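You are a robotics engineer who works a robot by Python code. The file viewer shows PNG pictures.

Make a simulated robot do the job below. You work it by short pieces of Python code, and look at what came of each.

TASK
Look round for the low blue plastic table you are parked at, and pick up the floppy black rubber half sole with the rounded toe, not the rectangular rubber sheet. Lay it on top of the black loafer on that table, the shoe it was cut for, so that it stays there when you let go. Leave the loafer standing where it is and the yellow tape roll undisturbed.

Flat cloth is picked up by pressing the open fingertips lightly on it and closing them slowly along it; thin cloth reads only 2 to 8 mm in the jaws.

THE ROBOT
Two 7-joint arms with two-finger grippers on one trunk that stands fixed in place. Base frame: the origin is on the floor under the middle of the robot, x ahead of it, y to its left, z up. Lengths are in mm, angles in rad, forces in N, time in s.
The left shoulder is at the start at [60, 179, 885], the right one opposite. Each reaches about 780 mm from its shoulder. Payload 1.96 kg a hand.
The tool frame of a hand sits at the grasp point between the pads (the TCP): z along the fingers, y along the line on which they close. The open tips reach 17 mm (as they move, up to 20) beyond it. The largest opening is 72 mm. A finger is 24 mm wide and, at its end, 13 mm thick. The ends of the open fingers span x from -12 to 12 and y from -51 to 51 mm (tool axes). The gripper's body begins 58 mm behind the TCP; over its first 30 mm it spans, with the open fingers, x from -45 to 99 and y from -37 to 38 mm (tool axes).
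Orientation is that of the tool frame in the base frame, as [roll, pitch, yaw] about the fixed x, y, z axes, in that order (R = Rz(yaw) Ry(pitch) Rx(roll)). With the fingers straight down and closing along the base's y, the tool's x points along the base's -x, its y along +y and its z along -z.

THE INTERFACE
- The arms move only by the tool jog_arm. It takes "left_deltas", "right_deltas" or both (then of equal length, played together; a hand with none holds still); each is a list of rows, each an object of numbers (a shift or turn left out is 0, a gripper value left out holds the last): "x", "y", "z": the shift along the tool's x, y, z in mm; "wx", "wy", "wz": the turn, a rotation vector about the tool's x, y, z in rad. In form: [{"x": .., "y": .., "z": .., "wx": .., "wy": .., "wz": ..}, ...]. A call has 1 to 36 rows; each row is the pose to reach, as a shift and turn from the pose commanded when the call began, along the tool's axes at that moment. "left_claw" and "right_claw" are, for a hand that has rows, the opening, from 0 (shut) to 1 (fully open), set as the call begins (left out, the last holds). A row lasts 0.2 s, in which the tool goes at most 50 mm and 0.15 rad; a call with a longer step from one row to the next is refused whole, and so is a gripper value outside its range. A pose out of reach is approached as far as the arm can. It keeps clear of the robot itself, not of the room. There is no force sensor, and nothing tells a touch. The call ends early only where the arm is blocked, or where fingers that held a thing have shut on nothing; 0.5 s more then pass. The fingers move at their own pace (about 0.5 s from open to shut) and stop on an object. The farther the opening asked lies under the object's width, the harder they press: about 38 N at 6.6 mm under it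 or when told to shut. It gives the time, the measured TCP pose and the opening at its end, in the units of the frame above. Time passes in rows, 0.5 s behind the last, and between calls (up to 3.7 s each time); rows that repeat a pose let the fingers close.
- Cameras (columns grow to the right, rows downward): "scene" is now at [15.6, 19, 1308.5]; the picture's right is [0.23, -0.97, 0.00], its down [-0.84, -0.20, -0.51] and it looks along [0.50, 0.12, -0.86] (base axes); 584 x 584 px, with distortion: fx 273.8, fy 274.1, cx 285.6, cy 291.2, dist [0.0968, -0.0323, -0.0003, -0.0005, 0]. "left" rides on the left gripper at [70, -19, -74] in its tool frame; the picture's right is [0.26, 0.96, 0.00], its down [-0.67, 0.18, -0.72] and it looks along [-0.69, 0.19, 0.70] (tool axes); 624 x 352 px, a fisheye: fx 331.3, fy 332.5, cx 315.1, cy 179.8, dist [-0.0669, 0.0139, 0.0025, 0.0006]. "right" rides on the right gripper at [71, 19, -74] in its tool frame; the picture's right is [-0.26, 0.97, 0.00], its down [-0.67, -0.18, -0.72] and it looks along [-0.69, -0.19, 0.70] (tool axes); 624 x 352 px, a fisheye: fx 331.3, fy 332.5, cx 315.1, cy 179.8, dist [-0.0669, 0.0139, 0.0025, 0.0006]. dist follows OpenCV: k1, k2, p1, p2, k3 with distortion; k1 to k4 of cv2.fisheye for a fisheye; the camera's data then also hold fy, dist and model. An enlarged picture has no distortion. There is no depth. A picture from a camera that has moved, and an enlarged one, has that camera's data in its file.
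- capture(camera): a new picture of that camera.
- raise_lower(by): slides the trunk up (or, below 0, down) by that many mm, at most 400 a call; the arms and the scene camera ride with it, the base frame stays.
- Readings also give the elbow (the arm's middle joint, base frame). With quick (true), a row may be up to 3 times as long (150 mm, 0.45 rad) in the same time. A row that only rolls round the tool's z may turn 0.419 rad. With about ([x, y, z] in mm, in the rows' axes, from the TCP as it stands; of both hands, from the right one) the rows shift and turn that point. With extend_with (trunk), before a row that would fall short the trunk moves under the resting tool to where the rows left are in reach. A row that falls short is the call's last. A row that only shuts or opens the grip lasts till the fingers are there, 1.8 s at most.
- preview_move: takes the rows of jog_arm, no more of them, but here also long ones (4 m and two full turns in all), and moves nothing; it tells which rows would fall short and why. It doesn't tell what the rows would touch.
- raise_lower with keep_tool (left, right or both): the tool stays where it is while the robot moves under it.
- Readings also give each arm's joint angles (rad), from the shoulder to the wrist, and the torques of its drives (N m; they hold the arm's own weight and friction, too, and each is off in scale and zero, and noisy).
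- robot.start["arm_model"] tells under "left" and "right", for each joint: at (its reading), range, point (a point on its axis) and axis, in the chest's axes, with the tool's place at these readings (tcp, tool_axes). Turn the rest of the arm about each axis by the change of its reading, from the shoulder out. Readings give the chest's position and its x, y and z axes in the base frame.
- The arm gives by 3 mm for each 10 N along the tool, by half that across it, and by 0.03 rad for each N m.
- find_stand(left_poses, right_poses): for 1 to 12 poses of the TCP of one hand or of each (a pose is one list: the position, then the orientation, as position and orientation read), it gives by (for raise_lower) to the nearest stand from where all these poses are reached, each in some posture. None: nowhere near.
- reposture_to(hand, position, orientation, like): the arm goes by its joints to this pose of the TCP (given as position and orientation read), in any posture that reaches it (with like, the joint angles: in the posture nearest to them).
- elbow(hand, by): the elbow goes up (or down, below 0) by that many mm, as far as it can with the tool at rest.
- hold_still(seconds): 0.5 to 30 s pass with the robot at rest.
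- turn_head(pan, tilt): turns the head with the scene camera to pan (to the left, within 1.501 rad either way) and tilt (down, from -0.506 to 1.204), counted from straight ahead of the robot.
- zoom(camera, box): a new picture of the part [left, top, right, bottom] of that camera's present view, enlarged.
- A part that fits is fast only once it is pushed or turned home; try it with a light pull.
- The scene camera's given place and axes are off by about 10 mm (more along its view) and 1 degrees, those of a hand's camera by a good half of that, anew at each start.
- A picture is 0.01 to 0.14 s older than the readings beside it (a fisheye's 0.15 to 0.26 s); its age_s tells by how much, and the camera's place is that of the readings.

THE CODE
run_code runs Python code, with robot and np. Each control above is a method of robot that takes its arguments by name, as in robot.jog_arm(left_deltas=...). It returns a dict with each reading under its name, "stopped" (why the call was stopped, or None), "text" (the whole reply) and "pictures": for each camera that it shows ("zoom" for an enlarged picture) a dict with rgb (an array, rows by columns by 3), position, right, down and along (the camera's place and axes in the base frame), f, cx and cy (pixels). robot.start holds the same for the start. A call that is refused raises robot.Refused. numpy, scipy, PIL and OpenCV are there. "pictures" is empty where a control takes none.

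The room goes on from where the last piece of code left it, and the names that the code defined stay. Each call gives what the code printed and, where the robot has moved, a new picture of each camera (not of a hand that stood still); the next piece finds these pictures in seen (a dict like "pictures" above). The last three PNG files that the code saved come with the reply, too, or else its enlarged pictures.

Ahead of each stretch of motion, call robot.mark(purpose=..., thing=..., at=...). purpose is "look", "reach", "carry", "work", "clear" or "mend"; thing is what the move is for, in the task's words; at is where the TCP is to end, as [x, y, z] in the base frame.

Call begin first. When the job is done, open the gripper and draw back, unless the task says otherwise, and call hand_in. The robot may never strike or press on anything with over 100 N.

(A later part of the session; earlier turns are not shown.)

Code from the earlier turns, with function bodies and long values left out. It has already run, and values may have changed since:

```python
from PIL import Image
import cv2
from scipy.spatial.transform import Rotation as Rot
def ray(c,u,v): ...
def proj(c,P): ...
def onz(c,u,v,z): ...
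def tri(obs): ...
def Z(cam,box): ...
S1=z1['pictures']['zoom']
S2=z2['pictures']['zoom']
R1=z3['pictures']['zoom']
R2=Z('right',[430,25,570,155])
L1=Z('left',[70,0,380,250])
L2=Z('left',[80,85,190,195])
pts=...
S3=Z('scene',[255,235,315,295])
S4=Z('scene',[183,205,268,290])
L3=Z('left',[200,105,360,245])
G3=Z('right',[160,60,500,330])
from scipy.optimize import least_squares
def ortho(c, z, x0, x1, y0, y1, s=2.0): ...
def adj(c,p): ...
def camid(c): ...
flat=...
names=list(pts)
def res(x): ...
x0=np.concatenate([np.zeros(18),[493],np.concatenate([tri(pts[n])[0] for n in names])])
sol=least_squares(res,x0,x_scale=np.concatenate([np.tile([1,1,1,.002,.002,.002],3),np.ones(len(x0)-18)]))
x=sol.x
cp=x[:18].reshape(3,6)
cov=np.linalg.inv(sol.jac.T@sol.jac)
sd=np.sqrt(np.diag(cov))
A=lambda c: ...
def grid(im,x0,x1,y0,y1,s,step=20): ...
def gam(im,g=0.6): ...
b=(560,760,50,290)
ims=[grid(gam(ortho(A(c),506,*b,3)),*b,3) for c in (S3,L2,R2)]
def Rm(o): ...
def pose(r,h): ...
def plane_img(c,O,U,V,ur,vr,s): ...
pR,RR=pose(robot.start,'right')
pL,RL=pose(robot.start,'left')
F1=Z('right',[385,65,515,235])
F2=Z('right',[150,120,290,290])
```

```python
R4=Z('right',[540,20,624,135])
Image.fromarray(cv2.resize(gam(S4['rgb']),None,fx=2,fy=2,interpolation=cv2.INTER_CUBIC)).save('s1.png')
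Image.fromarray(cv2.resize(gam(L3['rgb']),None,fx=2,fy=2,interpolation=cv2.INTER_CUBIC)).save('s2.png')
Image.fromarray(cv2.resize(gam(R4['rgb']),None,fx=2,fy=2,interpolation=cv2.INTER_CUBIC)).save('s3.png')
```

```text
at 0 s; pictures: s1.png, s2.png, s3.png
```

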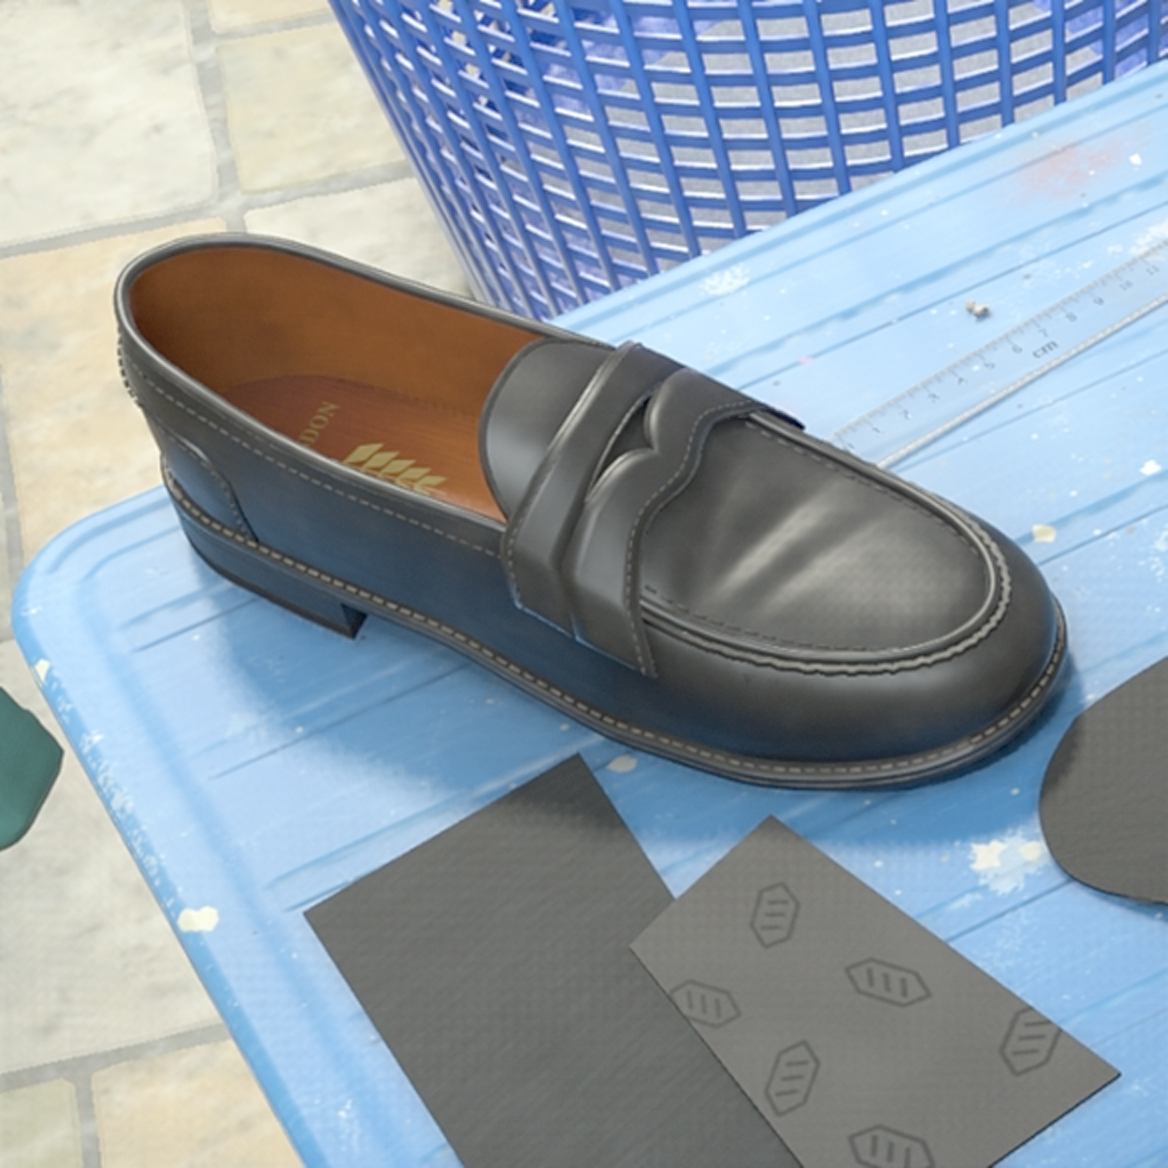

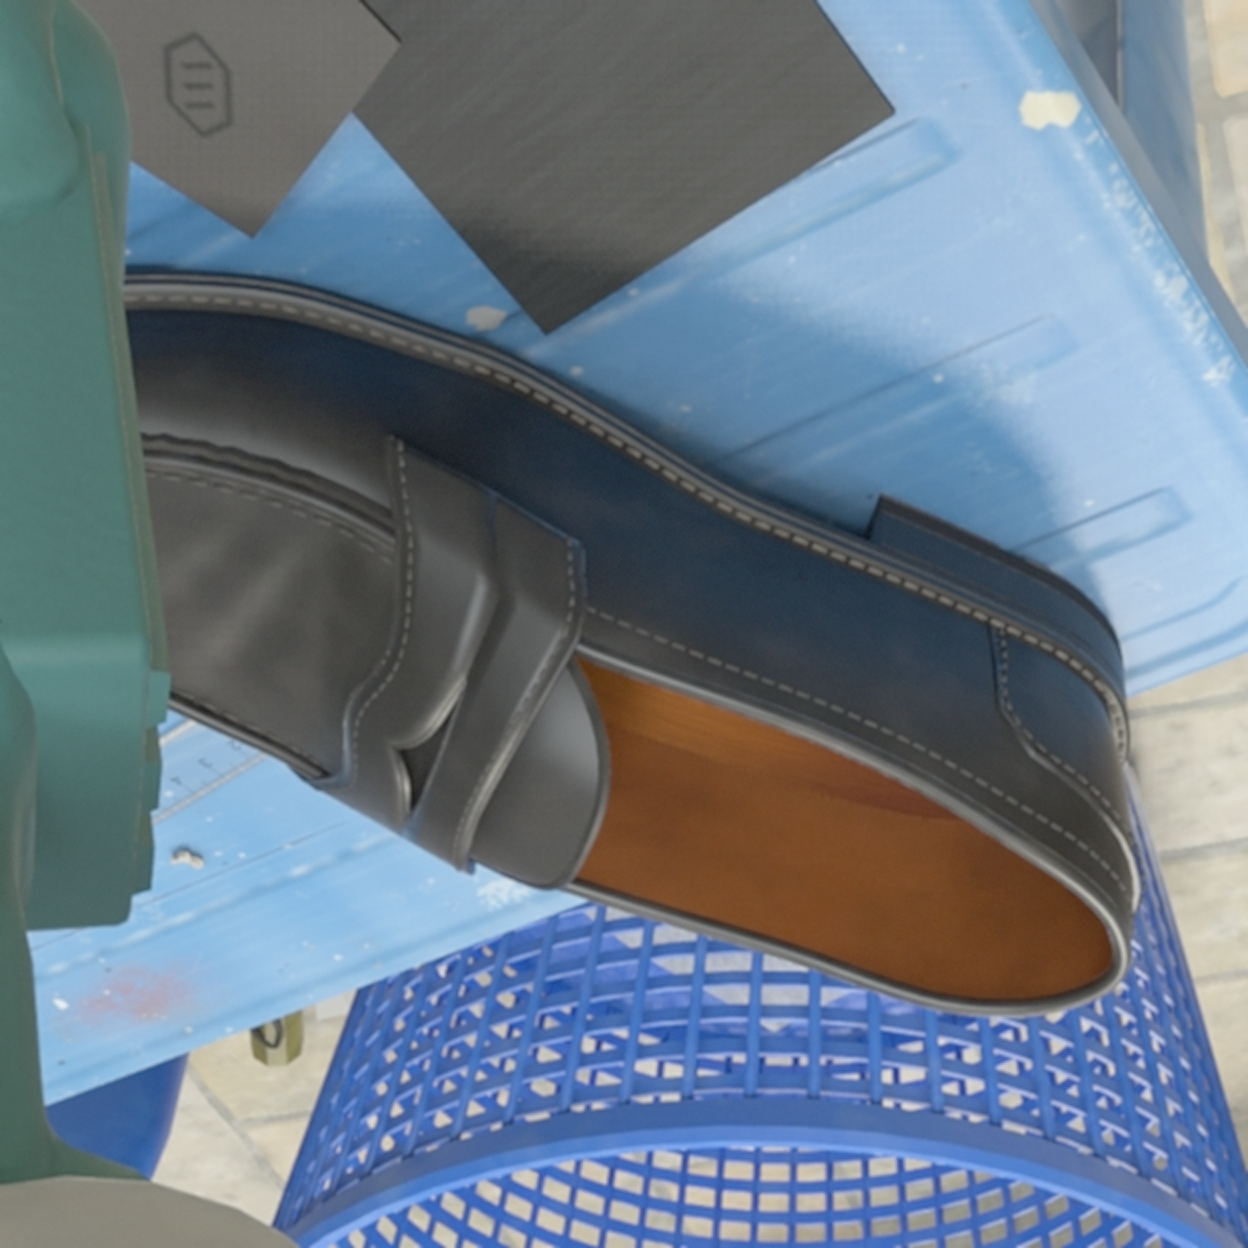

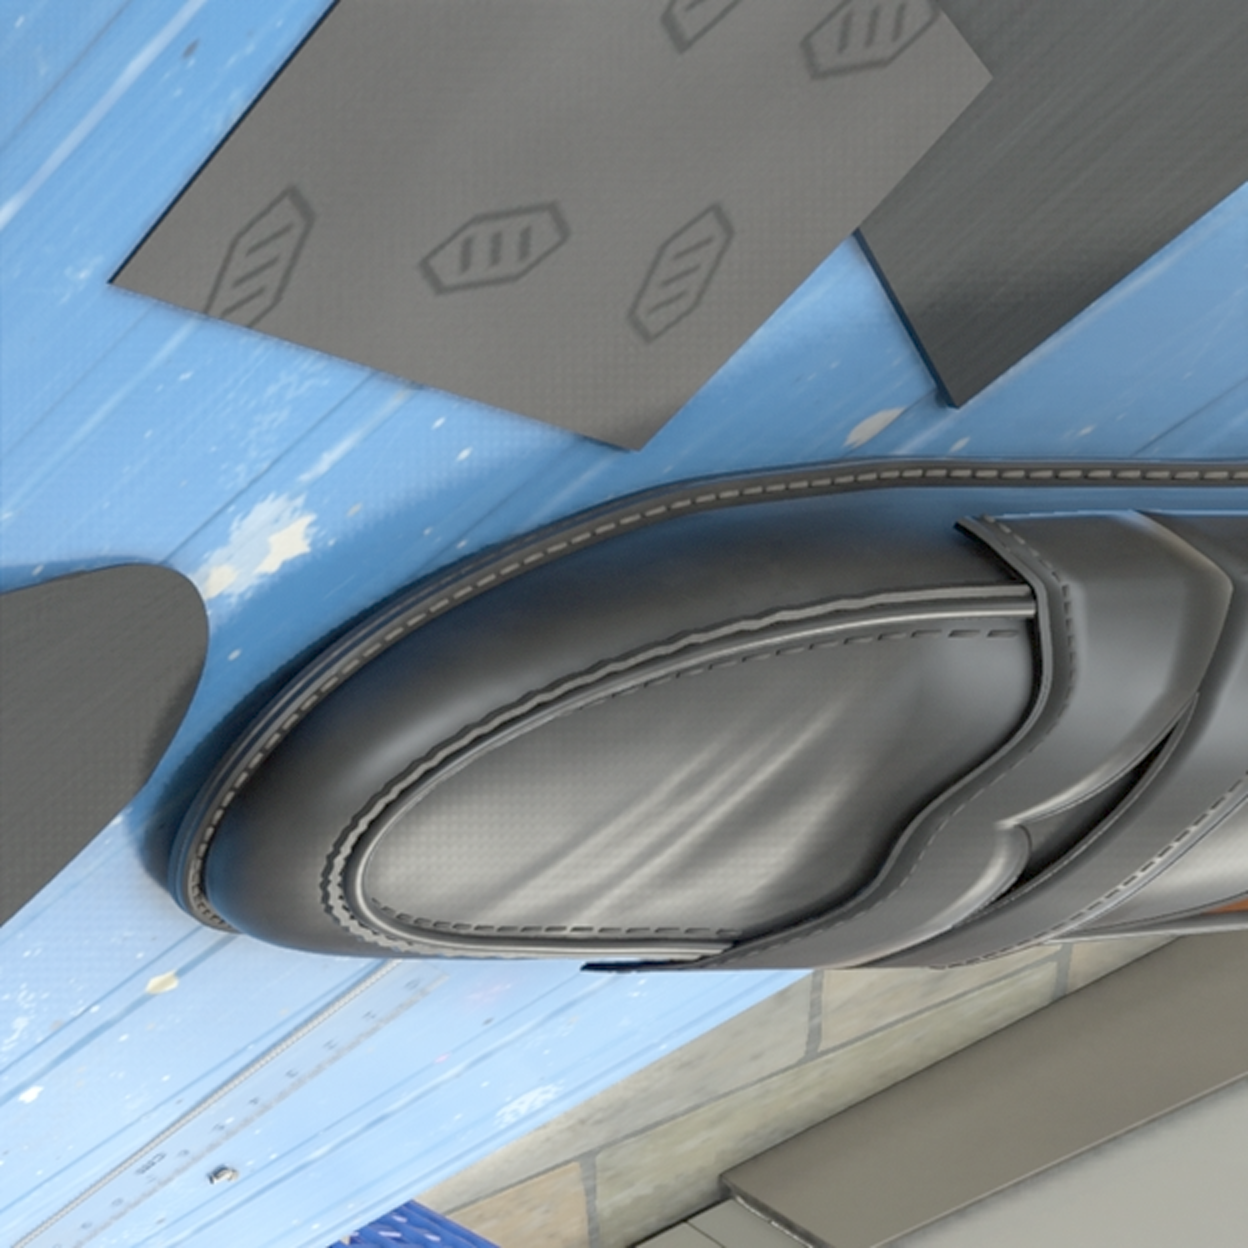

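```python
def T2(*o): return tri([(A(c),u/2,v/2) for c,u,v in o])
print('strap notch',T2((S4,655,449),(L3,398,750),(R4,1022,826)))
print('strap near corner',T2((S4,655,676),(L3,392,437),(R4,960,522)))
print('seam near at strap',T2((S4,642,603),(L3,393,540),(R4,1034,608)))
print('seam far at strap',T2((S4,755,415),(L3,325,778),(R4,730,948)))
print('seam toe',T2((S4,995,575),(R4,352,880)))
print('welt toe',T2((S4,1063,630),(R4,190,870)))
print('collar near at tongue',T2((S4,506,526),(L3,580,653)))
print('heel corner',T2((S4,354,638),(L3,882,497)))
def curve_tri(c1,p1,c2,poly):
    poly=np.array(poly,float);t=np.linspace(0,len(poly)-1,400)
    q=np.stack([np.interp(t,np.arange(len(poly)),poly[:,k]) for k in (0,1)],1)
    for u,v in p1:
        rs=[tri([(c1,u,v),(c2,a,b)]) for a,b in q]
        i=int(np.argmin([r[1][0] for r in rs]));print('  ',rs[i],i)
h=lambda L:[(a/2,b/2) for a,b in L]
print('near collar');curve_tri(A(S4),h([(400,492),(300,452),(200,392),(140,335),(123,295)]),A(L3),h([(580,653),(700,690),(850,755),(1000,835),(1090,900),(1120,940),(1120,965)]))
print('far collar');curve_tri(A(S4),h([(150,255),(230,240),(320,258),(420,291),(520,325)]),A(L3),h([(1115,975),(1070,1002),(1010,1008),(940,998),(850,970),(700,925),(570,886)]))
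print('tongue');curve_tri(A(S4),h([(492,485),(482,440),(490,395),(515,360)]),A(L3),h([(575,660),(597,715),(606,770),(598,825),(575,872),(550,886)]))
# sole outline
def outline(c,seed,thr=85):
    im=c['rgb'].astype(int);m=((im.max(2)<thr)&(im[...,2]-im[...,0]<28)).astype(np.uint8)
    m=cv2.morphologyEx(m,cv2.MORPH_OPEN,np.ones((5,5),np.uint8))
    n,l=cv2.connectedComponents(m);m=(l==l[seed[1],seed[0]]).astype(np.uint8)
    return max(cv2.findContours(m,cv2.RETR_EXTERNAL,cv2.CHAIN_APPROX_NONE)[0],key=len)[:,0].astype(float),m
ax=np.array([-0.537,0.844,0]);lat=np.array([0.844,0.537,0]);mid=np.array([672.3,129.5,0])
oS,mS=outline(S3,(250,240));oR,mR=outline(R2,(300,320));oL,mL=outline(L2,(380,320))
from scipy.ndimage import distance_transform_edt as edt, map_coordinates
sd=lambda m: edt(1-m)-edt(m)
D=[(A(S3),sd(mS)),(A(R2),sd(mR)),(A(L2),sd(mL))]
for l in (60,70,80,90,100,110,120,130):
  out=[]
  for sg in(-1,1):
    def f(q):
        P=mid+ax*l+lat*q[0]+[0,0,q[1]];r=[]
        for c,s in D[:(3 if l<=(120 if sg<0 else 70) else 2)]:
            uv=proj(c,[P,P-[0,0,2]]);r.append(map_coordinates(s,[uv[:,1],uv[:,0]],order=1).max())
        return r
    s=least_squares(f,[sg*45,504]);out.append((s.x.round(1),round(s.cost,2)))
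  print('d',142-l,out)
```

```text
strap notch (array([654.7, 374.4, 561.7]), [0.8, 0.5, 0.4])
strap near corner (array([606.2, 363. , 528.3]), [0.2, 0.2, 0.3])
seam near at strap (array([617.2, 367. , 544.3]), [0.4, 0.5, 0.8])
seam far at strap (array([687.7, 360.8, 544.1]), [1.2, 0.7, 0.6])
seam toe (array([656.3, 283.8, 532.4]), [0.4, 0.4])
welt toe (array([660.8, 268. , 509.4]), [0.2, 0.2])
collar near at tongue (array([623. , 404.3, 557.9]), [0.0, 0.0])
heel corner (array([625.1, 462.9, 495.1]), [0.3, 0.3])
near collar
   (array([624.2, 433. , 562.3]), [0.0, 0.0]) 79
   (array([624.4, 458.6, 570.7]), [0.1, 0.1]) 137
   (array([636.5, 490.9, 572.9]), [0.0, 0.0]) 203
   (array([652.2, 514.6, 572.7]), [0.0, 0.0]) 276
   (array([663.6, 523.8, 574.1]), [0.0, 0.0]) 365
far collar
   (array([695.9, 535.4, 554.8]), [0.4, 0.4]) 0
   (array([692.3, 506.2, 570.8]), [0.0, 0.0]) 147
   (array([695.4, 482.6, 566.5]), [0.0, 0.0]) 241
   (array([691.7, 452.9, 564.5]), [0.1, 0.1]) 310
   (array([686.4, 422.4, 564. ]), [0.0, 0.0]) 378
tongue
   (array([629.4, 408.9, 565.5]), [0.0, 0.0]) 72
   (array([637.5, 413.1, 572.8]), [0.0, 0.0]) 161
   (array([648.1, 413.6, 578.5]), [0.0, 0.0]) 247
   (array([662.5, 412.3, 577.1]), [0.0, 0.0]) 314
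d 82 [(array([-45.4, 496.5]), np.float64(0.77)), (array([ 59.4, 504.4]), np.float64(0.24))]
d 72 [(array([-42.2, 495.6]), np.float64(1.19)), (array([ 58.5, 503.3]), np.float64(0.42))]
d 62 [(array([-40.6, 497.3]), np.float64(0.83)), (array([ 58.3, 501. ]), np.float64(0.0))]
d 52 [(array([-35.1, 493.6]), np.float64(0.21)), (array([ 57.3, 498.7]), np.float64(0.0))]
d 42 [(array([-34.9, 498.4]), np.float64(0.12)), (array([ 54.6, 498. ]), np.float64(0.0))]
d 32 [(array([-31.3, 499.4]), np.float64(0.15)), (array([ 52.3, 496.5]), np.float64(0.0))]
d 22 [(array([-25. , 498.4]), np.float64(0.0)), (array([ 48.3, 496. ]), np.float64(0.0))]
d 12 [(array([-19. , 498.7]), np.float64(0.0)), (array([ 41.8, 495.2]), np.float64(0.0))]
at 0 s; pictures: none, as the robot has not moved
```

```python
AM=robot.start['arm_model']['left']
lo,hi=np.array(AM['range']).T
Cp=np.array(robot.start['chest position']);CR=np.array(robot.start['chest axes']).T
def fk(q,dz=0):
    R=np.eye(3);t=np.zeros(3);el=None
    for i in range(7):
        a=np.array(AM['axis'][i]);a=a/np.linalg.norm(a);p=np.array(AM['point'][i])
        if i==3: el=R@p+t
        Ri=Rot.from_rotvec(a*(q[i]-AM['at'][i])).as_matrix()
        t=t+R@(p-Ri@p);R=R@Ri
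    return CR@(R@np.array(AM['tcp'])+t)+Cp+[0,0,dz],CR@R@np.array(AM['tool_axes']).T,CR@el+Cp+[0,0,dz]
q0=np.array(robot.start['left_joint angles']);print(fk(q0))
def toolR(psi,beta,roll=0):
    # closing line at heading psi; tool x toward heading psi-90; fingers lean toward tool x by beta; roll raises far finger
    psi,beta,roll=np.radians([psi,beta,roll])
    xh=np.array([np.sin(psi),-np.cos(psi),0]);z=np.array([0,0,-1.]);y=np.cross(z,xh)
    R=np.stack([xh,y,z],1)@Rot.from_rotvec([0,beta,0]).as_matrix()
    return Rot.from_rotvec(xh*roll).as_matrix()@R
def ik(p,R,dz=None,qi=None,m=0.02):
    best=None
    for j7 in ([-2,0,2] if qi is None else [None]):
        qq=np.array([0.1,1.3,0,0.7,0,0.8,j7]) if qi is None else np.clip(qi,lo+m+1e-4,hi-m-1e-4)
        def f(x):
            P,Q,_=fk(x[:7],x[7]*100 if dz is None else dz)
            return np.concatenate([P-p,300*Rot.from_matrix(Q@R.T).as_rotvec(),[0.05*x[2],0.01*x[7]]])
        s=least_squares(f,np.append(qq,-0.5),bounds=(np.append(lo+m,-4),np.append(hi-m,5)),max_nfev=60)
        if best is None or s.cost<best.cost: best=s
    return round(float(np.linalg.norm(best.fun[:6])),1),best.x.round(2)
print(toolR(28,20,1))
for psi in (24,30,36):
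    for beta in (0,10,15,20,25,30):
        R=toolR(psi,beta,1)
        c=np.array([621,216,495.]);p=c-R@np.array([-9*min(1,beta/15),0,16.5])
        print(psi,beta,p.round(0),ik(p,R))
```

```text
(array([361.07133295, 392.59297338, 804.84692153]), array([[-1.00001662e+00, -4.02197830e-04,  5.27669215e-03],
       [-4.19626049e-04,  1.00000441e+00,  3.66419616e-03],
       [-5.27722443e-03,  3.66357493e-03, -1.00002095e+00]]), array([ 133.91547015,  231.65445964, 1142.31051259]))
[[ 0.43588858 -0.88281312  0.17504898]
 [-0.83250165 -0.46940006 -0.29428658]
 [ 0.34196805 -0.01745241 -0.9395495 ]]
24 0 [621. 216. 511.] (7.5, array([ 0.06,  1.44, -0.01,  0.72, -0.  ,  0.94,  1.93, -0.39]))
24 10 [622. 213. 512.] (0.0, array([ 0.11,  1.46,  0.  ,  0.71,  0.2 ,  0.91,  1.75, -0.35]))
24 15 [623. 212. 513.] (0.0, array([ 0.14,  1.49,  0.  ,  0.7 , -2.82, -0.88, -1.49, -0.21]))
24 20 [622. 213. 514.] (0.0, array([ 0.12,  1.43, -0.1 ,  0.8 ,  0.58,  0.88,  1.49, -0.36]))
24 25 [621. 215. 514.] (0.0, array([ 0.17,  1.46, -0.08,  0.79,  0.67,  0.88,  1.38, -0.26]))
24 30 [621. 216. 514.] (0.0, array([ 0.23,  1.49, -0.  ,  0.78,  0.69,  0.88,  1.3 , -0.22]))
30 0 [621. 216. 511.] (7.7, array([ 0.06,  1.44, -0.01,  0.72, -0.  ,  0.94,  2.03, -0.39]))
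30 10 [622. 213. 512.] (0.0, array([ 0.12,  1.46,  0.03,  0.73,  0.16,  0.87,  1.87, -0.3 ]))
30 15 [623. 212. 513.] (0.0, array([ 0.16,  1.38,  0.06,  0.84,  0.24,  0.82,  1.78, -0.44]))
30 20 [622. 213. 514.] (0.0, array([ 0.22,  1.38,  0.11,  0.88,  0.32,  0.78,  1.67, -0.4 ]))
30 25 [621. 215. 514.] (0.0, array([ 0.18,  1.45, -0.04,  0.84,  0.65,  0.79,  1.46, -0.17]))
30 30 [620. 216. 514.] (0.0, array([ 0.23,  1.43,  0.01,  0.9 ,  0.72,  0.78,  1.35, -0.26]))
36 0 [621. 216. 511.] (7.9, array([ 0.06,  1.44, -0.01,  0.72, -0.  ,  0.94,  2.14, -0.39]))
36 10 [623. 213. 512.] (0.0, array([ 0.13,  1.41,  0.04,  0.8 ,  0.14,  0.84,  1.99, -0.4 ]))
36 15 [623. 212. 513.] (0.0, array([ 0.14,  1.39,  0.02,  0.86,  0.29,  0.77,  1.86, -0.37]))
36 20 [622. 214. 514.] (0.0, array([ 0.18,  1.39,  0.05,  0.91,  0.4 ,  0.72,  1.73, -0.29]))
36 25 [621. 215. 514.] (0.0, array([ 0.18,  1.44, -0.02,  0.9 ,  0.66,  0.7 ,  1.53, -0.12]))
36 30 [620. 216. 514.] (0.0, array([ 0.24,  1.42,  0.04,  0.95,  0.74,  0.68,  1.4 , -0.15]))
at 0 s; pictures: none, as the robot has not moved
```

```python
from scipy.spatial.transform import Slerp
from scipy.interpolate import CubicSpline
FL=np.diag([-1.,-1,1])
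def TR(psi,beta,roll=0): return toolR(psi,beta,roll)@FL   # camera on the toe side
cmd=[pL.copy(),RL.copy()]
def rows_of(poses):
    out=[]
    for p,R in poses:
        d=cmd[1].T@(p-cmd[0]);w=Rot.from_matrix(cmd[1].T@R).as_rotvec()
        out.append(dict(zip(('x','y','z','wx','wy','wz'),map(float,np.concatenate([d,w])))))
    return out
def bez(P,t):
    P=[np.array(p,float) for p in P]
    while len(P)>1: P=[a*(1-t)+b*t for a,b in zip(P,P[1:])]
    return P[0]
def path(p,R,n,via=(),ease=True):
    sl=Slerp([0,1],Rot.from_matrix([cmd[1],R]));out=[]
    for i in range(1,n+1):
        t=i/n
        if ease: t=0.35*t+0.65*(0.5-0.5*np.cos(np.pi*t))
        t=min(t,1.0)
        out.append((bez([cmd[0],*via,p],t),sl(t).as_matrix()))
    return out
log=[]
def go(poses,claw=None,**kw):
    if claw is not None: kw['left_claw']=float(claw)
    r=robot.jog_arm(left_deltas=rows_of(poses),**kw)
    cmd[0],cmd[1]=poses[-1][0].copy(),poses[-1][1].copy()
    p,R=pose(r,'left');log.append(r)
    print('t',r['time_s'],'stopped',r['stopped'],'pos',p,'err',(p-cmd[0]).round(1),'rot err',Rot.from_matrix(cmd[1].T@R).as_rotvec().round(3),'w',r['left_grip_width'],'\n  q',r['left_joint angles'],'tau',r['left_joint torques'],'chest',r['chest position'])
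    return r
eul=lambda R:[float(a) for a in Rot.from_matrix(R).as_euler('xyz')]
Rg=TR(28,10,1);pg=np.array([622.,216,512])
print(robot.preview_move(left_deltas=rows_of([(pg+[-6,10,60],Rg),(pg,Rg)]))['text'])
Rp=TR(165,22,0);pp=np.array([645,365,585.])
print(ik(pp,Rp))
print(robot.find_stand(left_poses=[[*map(float,pg),*eul(Rg)],[*map(float,pg+[-6,10,60]),*eul(Rg)]])['text'])
for psi in (130,150,165,180):
  for beta in (20,30):
    for roll in (0,-8,-15):
        print(psi,beta,roll,ik(pp,TR(psi,beta,roll),qi=np.array([0.2,1.3,0,0.7,-0.4,0.8,1.5])))
```

```text
every row is in reach
(0.0, array([-0.08,  1.49, -1.18,  0.56, -2.25, -1.2 , -2.2 , -1.08]))
by: -100.0
130 20 0 (0.0, array([ 0.3 ,  1.35,  0.09,  0.78, -0.34,  0.72,  0.63, -0.16]))
130 20 -8 (0.0, array([ 0.36,  1.38,  0.12,  0.82, -0.21,  0.57,  0.52,  0.13]))
130 20 -15 (0.0, array([ 0.43,  1.36,  0.18,  0.89, -0.08,  0.48,  0.38,  0.14]))
130 30 0 (0.0, array([ 0.24,  1.34, -0.  ,  0.95, -0.56,  0.43,  0.92,  0.15]))
130 30 -8 (0.0, array([ 0.3 ,  1.36,  0.04,  0.99, -0.43,  0.28,  0.82,  0.32]))
130 30 -15 (0.0, array([ 0.38,  1.3 ,  0.11,  1.08, -0.28,  0.19,  0.65,  0.17]))
150 20 0 (0.0, array([ 0.23,  1.44, -0.02,  0.59, -0.3 ,  0.89,  0.99, -0.19]))
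150 20 -8 (0.0, array([ 0.29,  1.3 ,  0.07,  0.84, -0.34,  0.67,  1.02, -0.22]))
150 20 -15 (0.0, array([ 0.35,  1.32,  0.13,  0.93, -0.34,  0.48,  1.02,  0.05]))
150 30 0 (0.0, array([ 0.18,  1.33, -0.03,  0.84, -0.58,  0.7 ,  1.27, -0.21]))
150 30 -8 (0.0, array([ 0.2 ,  1.34, -0.04,  0.93, -0.6 ,  0.48,  1.36,  0.1 ]))
150 30 -15 (0.0, array([ 0.23,  1.21, -0.02,  1.11, -0.62,  0.34,  1.42, -0.19]))
165 20 0 (11.7, array([ 0.11,  1.45, -0.32,  0.59, -0.  ,  0.94,  1.18, -0.21]))
165 20 -8 (0.0, array([ 0.25,  1.33,  0.03,  0.75, -0.37,  0.8 ,  1.32, -0.33]))
165 20 -15 (0.0, array([ 0.33,  1.26,  0.15,  0.94, -0.55,  0.6 ,  1.45, -0.26]))
165 30 0 (0.0, array([ 0.04,  1.44, -0.39,  0.6 , -0.13,  0.93,  1.32, -0.39]))
165 30 -8 (0.0, array([ 0.16,  1.32, -0.05,  0.85, -0.59,  0.71,  1.58, -0.25]))
165 30 -15 (0.0, array([ 0.15,  1.28, -0.1 ,  0.99, -0.6 ,  0.51,  1.7 , -0.16]))
180 20 0 (30.1, array([ 0.09,  1.45, -0.35,  0.64, -0.  ,  0.94,  1.44, -0.09]))
180 20 -8 (2.5, array([ 0.11,  1.45, -0.33,  0.57, -0.  ,  0.94,  1.47, -0.29]))
180 20 -15 (0.0, array([ 0.2 ,  1.32, -0.05,  0.82, -0.37,  0.72,  1.66, -0.27]))
180 30 0 (27.0, array([-0.02,  1.46, -0.53,  0.67, -0.  ,  0.94,  1.53, -0.24]))
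180 30 -8 (0.9, array([-0.  ,  1.46, -0.52,  0.6 , -0.  ,  0.94,  1.59, -0.42]))
180 30 -15 (0.0, array([ 0.12,  1.3 , -0.1 ,  0.85, -0.58,  0.76,  1.89, -0.42]))
at 0 s; pictures: scene
```

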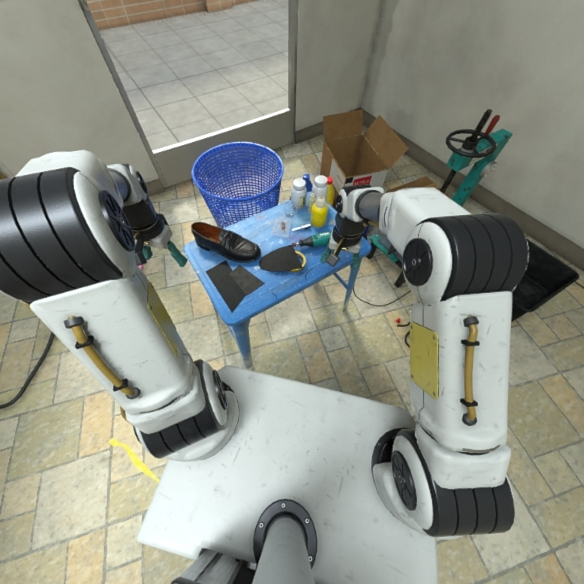

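```python
robot.mark(purpose='reach',thing='black rubber half sole',at=[622,216,512])
P=path(pg+[-6,8,62],Rg,14,via=[[560,250,690]])
print(robot.preview_move(left_deltas=rows_of(P))['text'])
r1=go(P,claw=1.0)
La=robot.capture(camera='left')['pictures']['left']
La1=Z('left',[130,0,480,260])
Sa=Z('scene',[215,195,335,315])
Ra=Z('right',[440,0,624,184])
```

```text
every row is in reach
t 4.0 stopped None pos [617.7 222.7 574.3] err [ 1.7 -1.3  0.3] rot err [-0.001  0.003 -0.001] w 71.9 
  q [0.278, 1.333, 0.312, 0.899, -0.188, 0.859, -1.176] tau [-0.42, -18.93, 1.81, -7.74, 0.16, -0.06, 0.02] chest [2.9, 0.5, 885.6]
at 4 s; pictures: scene, left, 023_zoom.png, 024_zoom.png, 025_zoom.png
```

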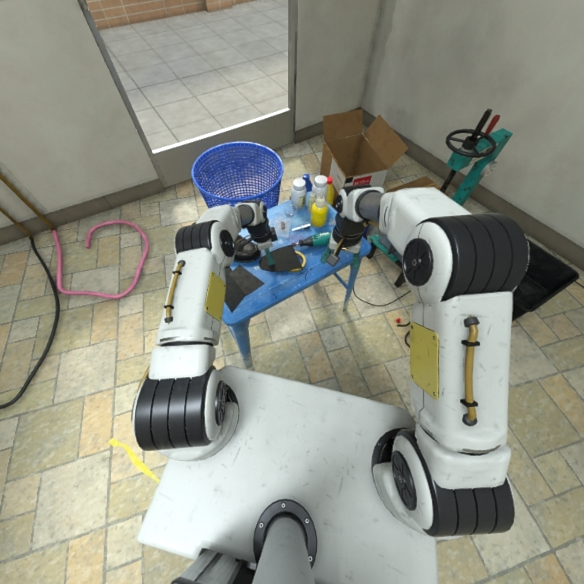

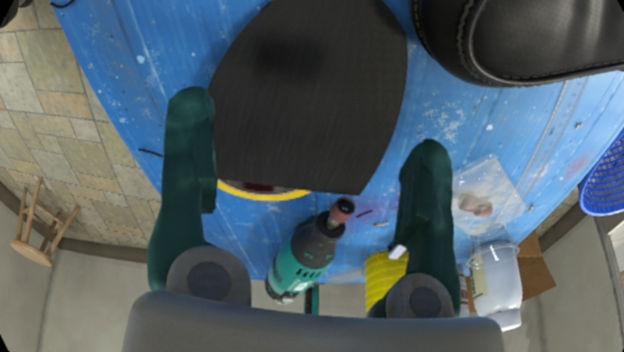

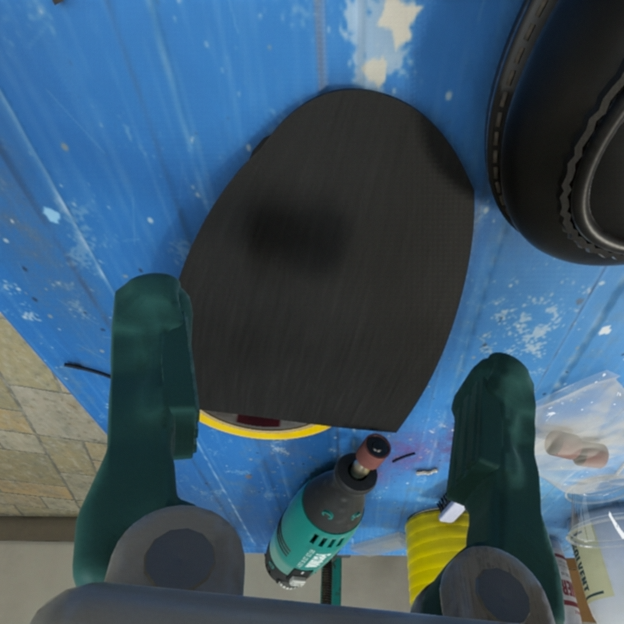

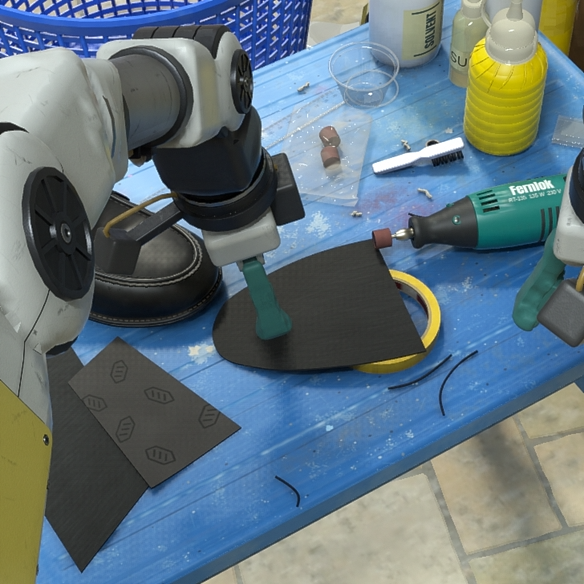

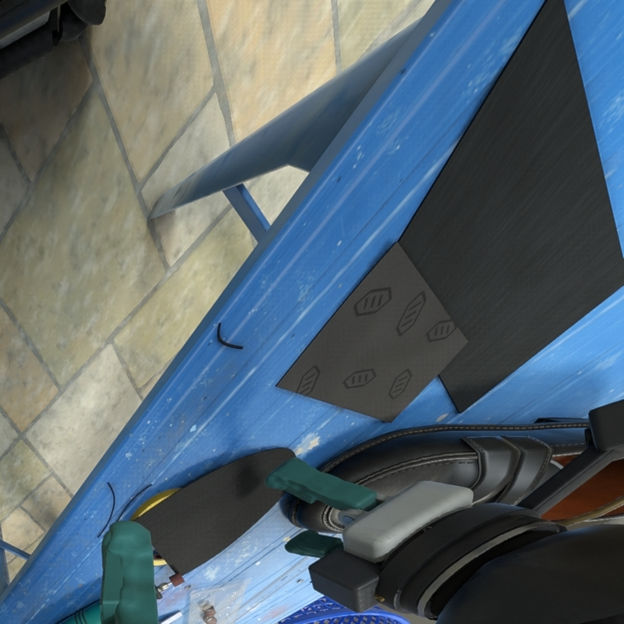

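```python
Sa2=Z('scene',[250,230,310,290]);Ra2=Z('right',[500,20,624,140])
pts['spot'].append((La1,52,215));pts['w1'].append((La1,66,365));pts['screw'].append((La1,427,472));pts['drum'].append((La1,373,452));pts['sole_far'].append((La1,397,432))
pts['p1']=[(S3,116,55),(R2,388,469),(La1,604,331)]
pts['p2']=[(R2,496,172),(La1,375,70),(R4,220/2,579/2)]
pts['p3']=[(R2,507,214),(La1,448,96),(R4,235/2,655/2)]
pts['p4']=[(R2,537,150),(La1,397,17),(R4,289/2,540/2)]
pts['screw2'].append((La,578,126))
for k in('p1','p2','p3','p4'): flat[k]=0
names=list(pts)
def adjc(c,p):
    M=np.stack([c['right'],c['down'],c['along']],1)
    return adj(c,np.concatenate([M@p[:3],M@p[3:]]))
def cid(c):
    if c is La or c is La1: return 3
    return camid(c)
def mk(x):
    q=x[:30].reshape(5,6);return [q[0],q[1]+q[3],q[2],q[1]+q[4]]
def res(x):
    q=x[:30].reshape(5,6);cq=mk(x);zt=x[30];P=x[31:].reshape(-1,3);r=[]
    for i,n in enumerate(names):
        for c,u,v in pts[n]:
            o,d=ray(adjc(c,cq[cid(c)]),u,v);w=P[i]-o
            e=np.cross(d,w/np.linalg.norm(w)); r+=list(e/((0.003 if cid(c)==3 else 0.001) if n!='redcap' else 0.003))
        if n in flat: r.append((P[i,2]-zt-flat[n])/(0.4 if flat[n]==0 else 1))
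        if n=='redcap': r.append((P[i,2]-10)/5)
    for j,(a,b) in enumerate([(8,.014),(4,.008),(4,.008),(.7,.002),(.7,.002)]):
        r+=list(q[j,:3]/a);r+=list(q[j,3:]/b)
    return np.array(r)
x0=np.concatenate([np.zeros(30),[494],np.concatenate([tri(pts[n])[0] for n in names])])
sol=least_squares(res,x0,x_scale=np.concatenate([np.tile([1,1,1,.002,.002,.002],5),np.ones(len(x0)-30)]))
x=sol.x;cq=mk(x);zt=x[30];print(sol.cost,np.array(cq).round(3),zt)
sd_=np.sqrt(np.diag(np.linalg.inv(sol.jac.T@sol.jac)));print('sd zt',sd_[30])
W={n:x[31+3*i:34+3*i] for i,n in enumerate(names)}
for n in names: print(n,W[n].round(1),tri([(adjc(c,cq[cid(c)]),u,v) for c,u,v in pts[n]])[1])
b=(560,720,120,300)
Image.fromarray(grid(gam(ortho(adjc(La1,cq[3]),zt+3,*b,5)),*b,5,10)).save('o1.png')
Image.fromarray(gam(Sa2['rgb'])).save('o2.png');Image.fromarray(gam(Ra2['rgb'])).save('o3.png')
```

```text
829.6778525537877 [[-1.8300e+00 -1.1928e+01  2.5580e+01  1.5000e-02  2.0000e-03  1.1000e-02]
 [-1.2417e+01 -6.2400e-01 -1.0090e+00  6.0000e-03  1.1000e-02  5.0000e-03]
 [ 1.7800e+00 -3.1370e+00 -7.5080e+00  1.1000e-02  5.0000e-03  1.3000e-02]
 [-1.2395e+01 -2.1270e+00 -2.5400e-01  1.5000e-02  2.3000e-02  0.0000e+00]] 508.5509887334466
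sd zt 3.1530561728383435
g_r [520.8 212.5 511.1] [0.4, 0.6, 0.9]
g_b [458.9 258.2 514.4] [0.7, 0.3, 0.5]
g_t [577.7 321.2 510.8] [0.4, 0.2, 0.2]
b_b [388.9 284.4 510.8] [0.5, 0.5]
b_l [522.4 426.9 510.5] [0.1, 0.1]
b_t [585.3 376.4 510.4] [0.6, 0.4, 0.2]
w1 [572.  118.2 517.6] [0.8, 7.3, 3.6, 5.5]
w2 [616.2  81.6 509.3] [0.3, 0.3]
w3 [563.1  78.2 510.8] [0.8, 0.2, 0.9, 0.2]
w4 [621.6  65.2 510.4] [1.1, 0.4, 1.0, 0.6]
w5 [487.5 178.9 510.7] [0.1, 0.6, 0.5]
w6 [469.1 159.2 511. ] [0.1, 0.7, 0.6]
sole_near [606.7  98.6 521.8] [0.2, 0.2]
sole_far [709.1 157.1 511.6] [1.4, 3.7, 3.0]
screw [724.1 174.4 518.7] [0.8, 10.4, 4.2, 9.1]
drum [695.6 151.5 528.4] [1.4, 3.9, 1.9, 4.0]
spot [537.6 154.6 506.6] [0.2, 3.8, 2.4, 3.4]
spot2 [515.9 453.3 508.6] [0.2, 0.2]
spot3 [587.1 364.6 508.6] [0.2, 0.2]
screw2 [760.8 320.9 509.1] [1.5, 1.2, 1.2, 2.8]
spot4 [686.5 279.8 508.5] [0.0, 0.0]
redcap [ 757.7 -387.9   13.9] [2.2, 1.9, 4.0]
p1 [714.4 259.1 507.8] [2.3, 2.5, 0.9]
p2 [584.  255.2 507.9] [0.3, 0.5, 0.5]
p3 [601.  264.3 508.3] [0.2, 0.1, 0.1]
p4 [579.7 265.4 508.3] [0.2, 1.0, 0.8]
at 4 s; pictures: o1.png, o2.png, o3.png
```

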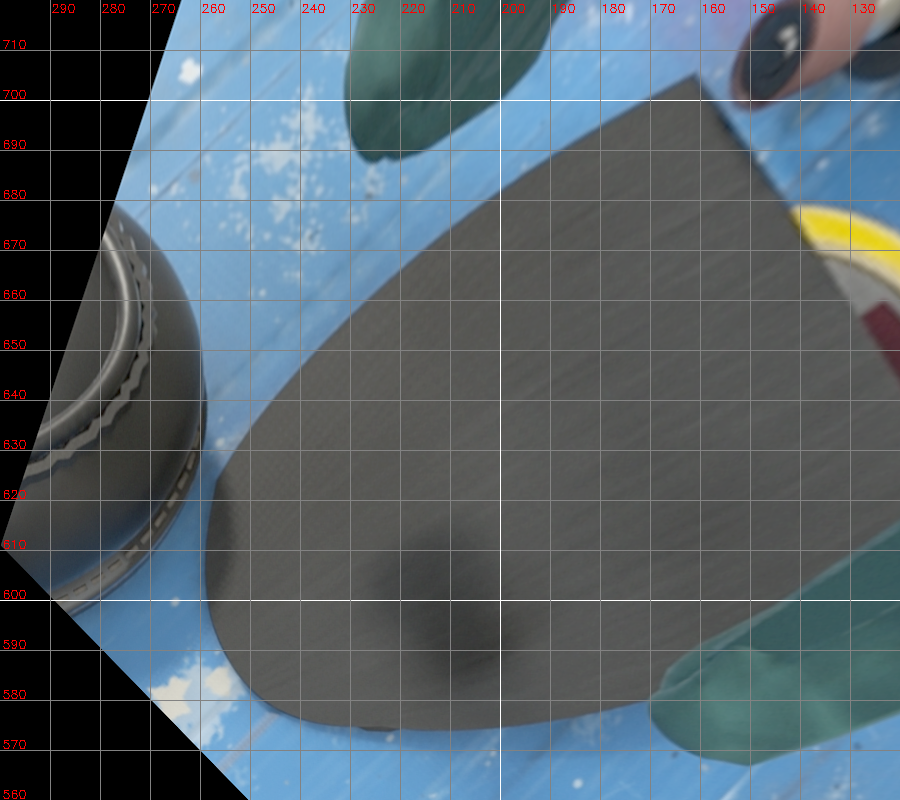

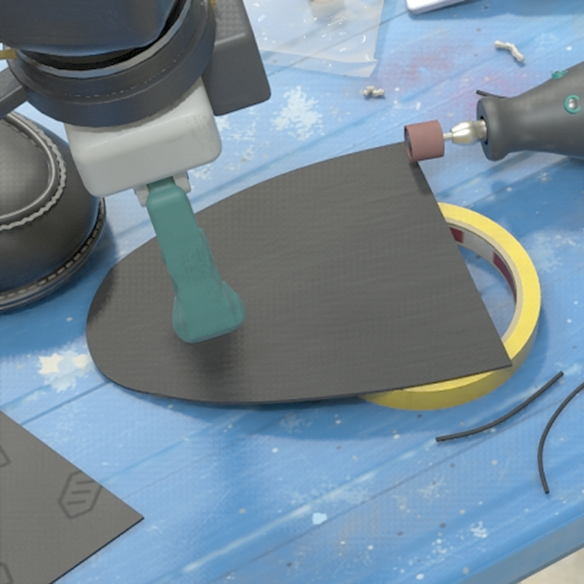

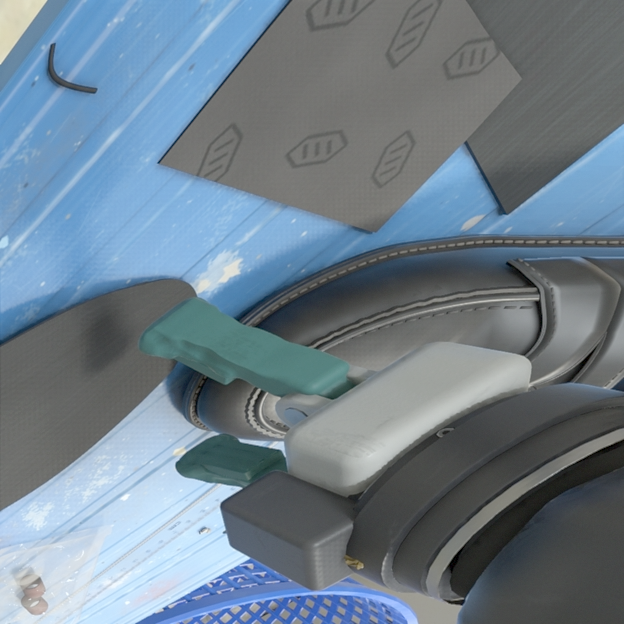

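```python
for c in (La,La1,seen['left'],Ra2,Sa2): print({a:b for a,b in c.items() if a!='rgb'})
for n in ('spot','w1','screw','drum','sole_far','p1','p2','p3','p4','screw2'):
    old=tri([(A(c),u,v) for c,u,v in pts[n] if cid(c)!=3])
    c,u,v=[o for o in pts[n] if cid(o[0])==3][0]
    zz=494+flat[n] if n in flat else old[0][2]
    o,d=ray(c,u,v)
    print(n,old,onz(c,u,v,zz).round(1),proj(c,old[0]).round(0),(u,v),proj(La,o+200*d).round(1))
b=(500,800,60,360)
Image.fromarray(grid(gam(ortho(La1,494,*b,3)),*b,3,20)).save('o1.png')
Image.fromarray(grid(gam(ortho(A(S2),494,*b,3)),*b,3,20)).save('o2.png')
```

```text
{'position': array([561.5, 286.2, 635.6]), 'right': array([ 0.731 ,  0.6818, -0.0263]), 'down': array([ 0.4013, -0.3986,  0.8246]), 'along': array([ 0.5518, -0.6134, -0.565 ]), 'f': 331.3, 'cx': 315.1, 'cy': 179.8, 'fy': 332.5, 'dist': array([-0.0669,  0.0139,  0.0025,  0.0006]), 'model': 'fisheye', 'age_s': 0.2}
{'position': array([561.5, 286.2, 635.6]), 'right': array([ 0.731 ,  0.6818, -0.0263]), 'down': array([ 0.4013, -0.3986,  0.8246]), 'along': array([ 0.5518, -0.6134, -0.565 ]), 'f': 447.4, 'cx': 335.6, 'cy': 410.6, 'age_s': 0.2}
{'position': array([561.5, 286.2, 635.6]), 'right': array([ 0.731 ,  0.6818, -0.0263]), 'down': array([ 0.4013, -0.3986,  0.8246]), 'along': array([ 0.5518, -0.6134, -0.565 ]), 'f': 331.3, 'cx': 315.1, 'cy': 179.8, 'fy': 332.5, 'dist': array([-0.0669,  0.0139,  0.0025,  0.0006]), 'model': 'fisheye', 'age_s': 0.2}
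{'position': array([436.1,  -0. , 807.1]), 'right': array([ 0.2586,  0.966 , -0.0021]), 'down': array([ 0.6759, -0.1794,  0.7148]), 'along': array([ 0.6901, -0.1862, -0.6993]), 'f': 543.9, 'cx': -350.8, 'cy': 600.6, 'age_s': 0.197}
{'position': array([  16.8,   18.6, 1308.5]), 'right': array([ 0.2346, -0.9721,  0.    ]), 'down': array([-0.8361, -0.2018, -0.5101]), 'along': array([ 0.4958,  0.1197, -0.8601]), 'f': 2666.7, 'cx': 346.2, 'cy': 593.8, 'age_s': 0.045}
spot (array([548.7, 154.7, 493.1]), [0.0, 0.0, 0.0]) [547.9 150.4 494. ] [[ 59. 207.]] (52, 215) [[140.8  59.2]]
w1 (array([592.6, 120. , 494.7]), [0.1, 0.1, 0.1]) [577.1  67.8 495. ] [[140. 326.]] (66, 365) [[139.3 150. ]]
screw (array([754.2, 181.4, 496.4]), [0.4, 0.3, 0.1]) [792.4 124.7 496. ] [[467. 418.]] (427, 472) [[381.2 224.4]]
drum (array([712.8, 151.7, 520. ]), [0.5, 0.6, 0.1]) [714.6 146.5 520. ] [[378. 447.]] (373, 452) [[342.6 210.4]]
sole_far (array([721.6, 160.9, 507.5]), [0.1, 0.1]) [724.  155.7 507.5] [[401. 427.]] (397, 432) [[360.2 195.6]]
p1 (array([733.7, 263.7, 494.2]), [2.3, 2.3]) [740.4 260.2 494. ] [[606. 319.]] (604, 331) [[489.2 128. ]]
p2 (array([435.7,   0. , 811.8]), [0.0, 0.0]) [598.3 256.6 494. ] [[-19483.  14602.]] (375, 70) [[339.4 -30.6]]
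p3 (array([435.7,   0. , 811.8]), [0.0, 0.0]) [617.2 266.3 494. ] [[-19483.  14602.]] (448, 96) [[384.8 -16. ]]
p4 (array([435.7,   0. , 811.8]), [0.0, 0.0]) [594.2 267.7 494. ] [[-19483.  14602.]] (397, 17) [[351.1 -51.8]]
screw2 (array([784.3, 329.8, 495.8]), [0.2, 0.2, 0.1]) [788.4 326.7 496. ] [[580. 121.]] (578, 126) [[578. 126.]]
at 4 s; pictures: o1.png, o2.png
```

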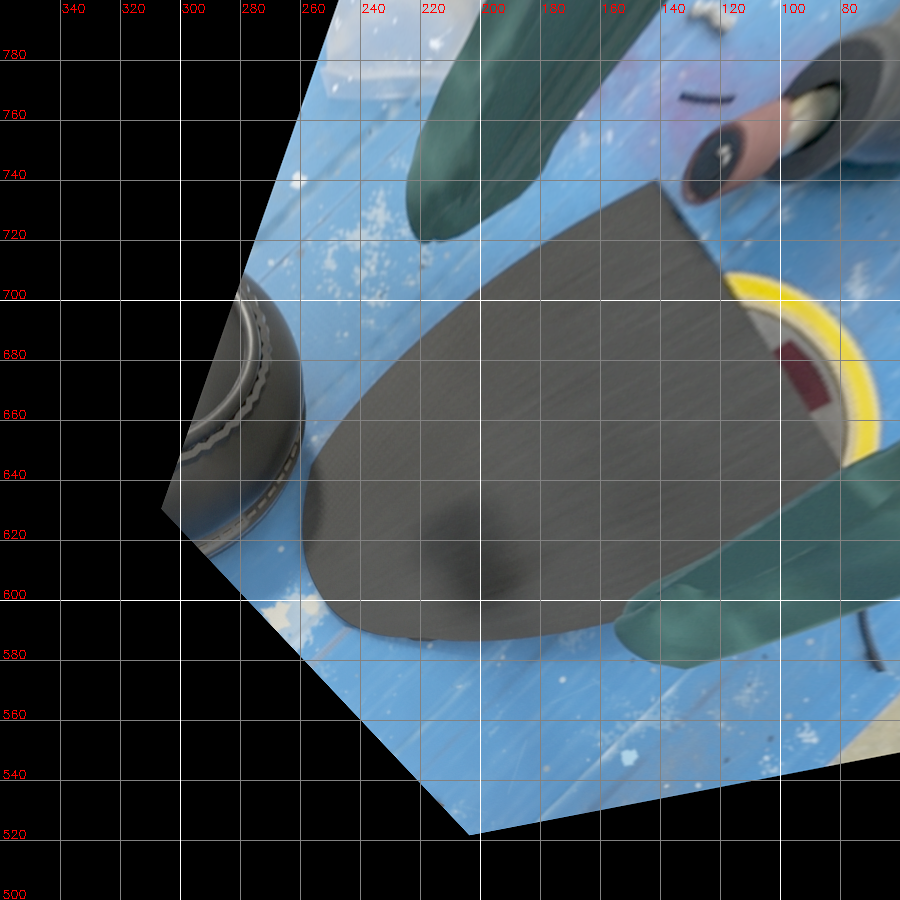

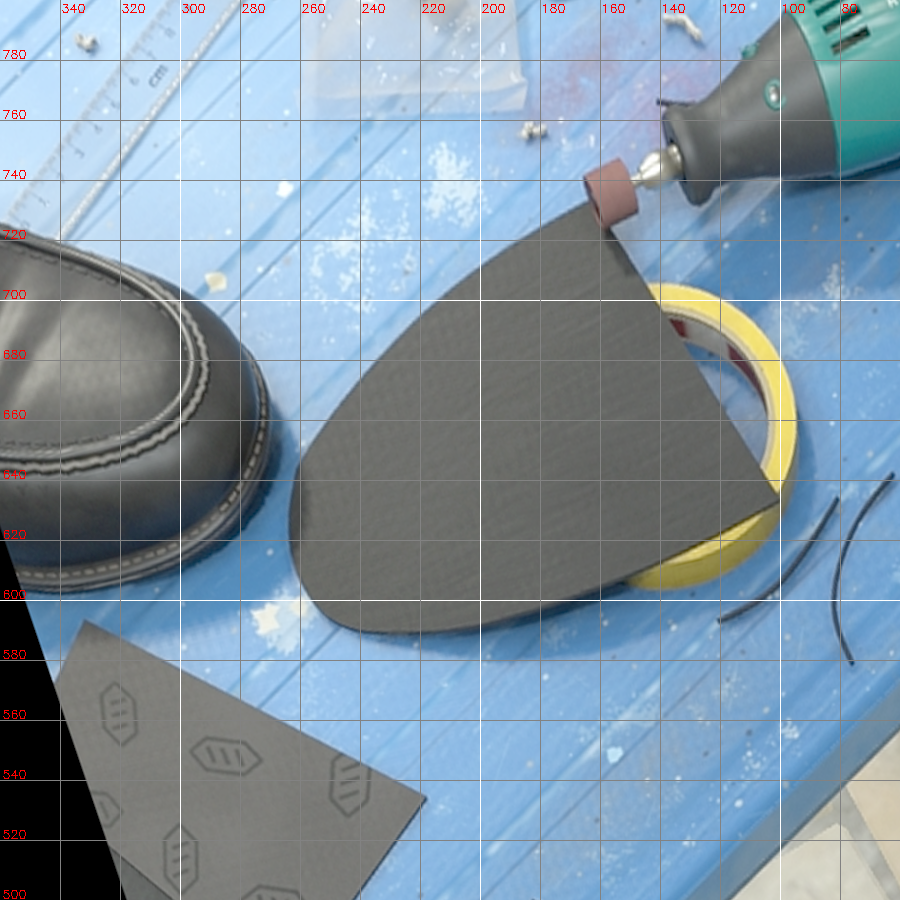

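```python
pts['w1'].pop();pts['screw'].pop();pts['w3'].append((La1,66,365))
pts['screw3']=[(S2,395,118),(L2,324,526),(La1,427,472)]
pts['p1']=[(S3,117,44),(R2,388,469),(La1,604,331)]
names=list(pts)
x0=np.concatenate([np.zeros(30),[494],np.concatenate([tri(pts[n])[0] for n in names])])
sol=least_squares(res,x0,x_scale=np.concatenate([np.tile([1,1,1,.002,.002,.002],5),np.ones(len(x0)-30)]))
x=sol.x;cq=mk(x);zt=x[30];print(sol.cost,np.array(cq).round(3),zt)
sd_=np.sqrt(np.diag(np.linalg.inv(sol.jac.T@sol.jac)));print('sd zt',sd_[30])
W={n:x[31+3*i:34+3*i] for i,n in enumerate(names)}
for n in names: print(n,W[n].round(1),tri([(adjc(c,cq[cid(c)]),u,v) for c,u,v in pts[n]])[1])
AS=lambda c:adjc(c,cq[0]);AR=lambda c:adjc(c,cq[2]);AL=lambda c:adjc(c,cq[3])
b=(560,720,120,300)
Image.fromarray(grid(gam(ortho(AL(La1),zt+3,*b,5)),*b,5,10)).save('o1.png')
p1_,R1_=pose(r1,'left')
def drawtips(c,p,R,sc=2):
    im=cv2.resize(gam(c['rgb']),None,fx=sc,fy=sc,interpolation=cv2.INTER_CUBIC)
    for s in(-1,1):
        q=np.array([[-12,s*38,17],[12,s*38,17],[12,s*51,13],[-12,s*51,13]])
        uv=(proj(c,p+q@R.T)+.5)*sc-.5;cv2.polylines(im,[uv.round().astype(np.int32)],True,(255,0,0),1)
    return im
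Image.fromarray(np.hstack([drawtips(AS(Sa2),p1_,R1_)[300:900,100:700],drawtips(AR(Ra2),p1_,R1_)[450:1050,150:750]])).save('o2.png')
Image.fromarray(drawtips(AL(La1),p1_,R1_)).save('o3.png')
```

```text
26.61313830909583 [[-1.365e+00 -6.510e+00  1.505e+00  2.100e-02  5.000e-03  6.000e-03]
 [-4.000e-01 -3.809e+00  8.930e-01 -4.000e-03  6.000e-03 -3.000e-03]
 [-3.191e+00  2.366e+00 -3.498e+00  5.000e-03  2.000e-03  7.000e-03]
 [-3.070e-01 -3.738e+00  6.420e-01 -3.000e-03  5.000e-03 -3.000e-03]] 493.2483094339253
sd zt 3.2008296886689447
g_r [532.1 214.9 494.8] [0.3, 0.8, 0.9]
g_b [466.9 262.8 497.9] [0.5, 0.1, 0.5]
g_t [591.4 328.8 494.7] [0.5, 0.3, 0.3]
b_b [393.5 290.5 494.8] [0.6, 0.6]
b_l [532.1 438.9 495.1] [0.1, 0.1]
b_t [599.  386.5 494.2] [0.5, 0.4, 0.2]
w1 [591.9 118.  494.1] [0.2, 0.1, 0.1]
w2 [632.7  78.  494.2] [0.4, 0.4]
w3 [577.2  73.7 495. ] [0.3, 0.2, 0.7, 0.3, 0.1]
w4 [639.2  60.  494.8] [0.4, 0.4, 0.9, 0.4]
w5 [497.2 179.7 494.2] [0.2, 0.3, 0.4]
w6 [477.9 159.  494.4] [0.2, 0.3, 0.5]
sole_near [622.4  96.  507.4] [0.3, 0.3]
sole_far [721.6 158.9 506.3] [0.1, 0.2, 0.1]
screw [754.  179.4 495.3] [0.5, 0.4, 0.1]
drum [712.6 149.7 518.9] [0.6, 0.5, 0.2, 0.3]
spot [547.8 152.7 492.9] [0.0, 0.1, 0.1, 0.1]
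spot2 [525.  466.1 493.3] [0.2, 0.2]
spot3 [600.3 374.2 493.3] [0.2, 0.2]
screw2 [783.9 328.2 494.9] [0.2, 0.3, 0.1, 0.1]
spot4 [705.9 285.4 493.2] [0.2, 0.2]
redcap [ 772.  -402.4    8.7] [2.2, 1.9, 0.8]
p1 [736.4 262.6 493.3] [0.3, 0.2, 0.1]
p2 [597.  257.8 493.2] [0.4, 0.2, 0.3]
p3 [615.4 267.8 493.4] [0.2, 0.0, 0.2]
p4 [592.6 268.9 493.3] [0.2, 0.1, 0.4]
screw3 [788.4 129.3 495.5] [0.3, 0.0, 0.4]
at 4 s; pictures: o1.png, o2.png, o3.png
```

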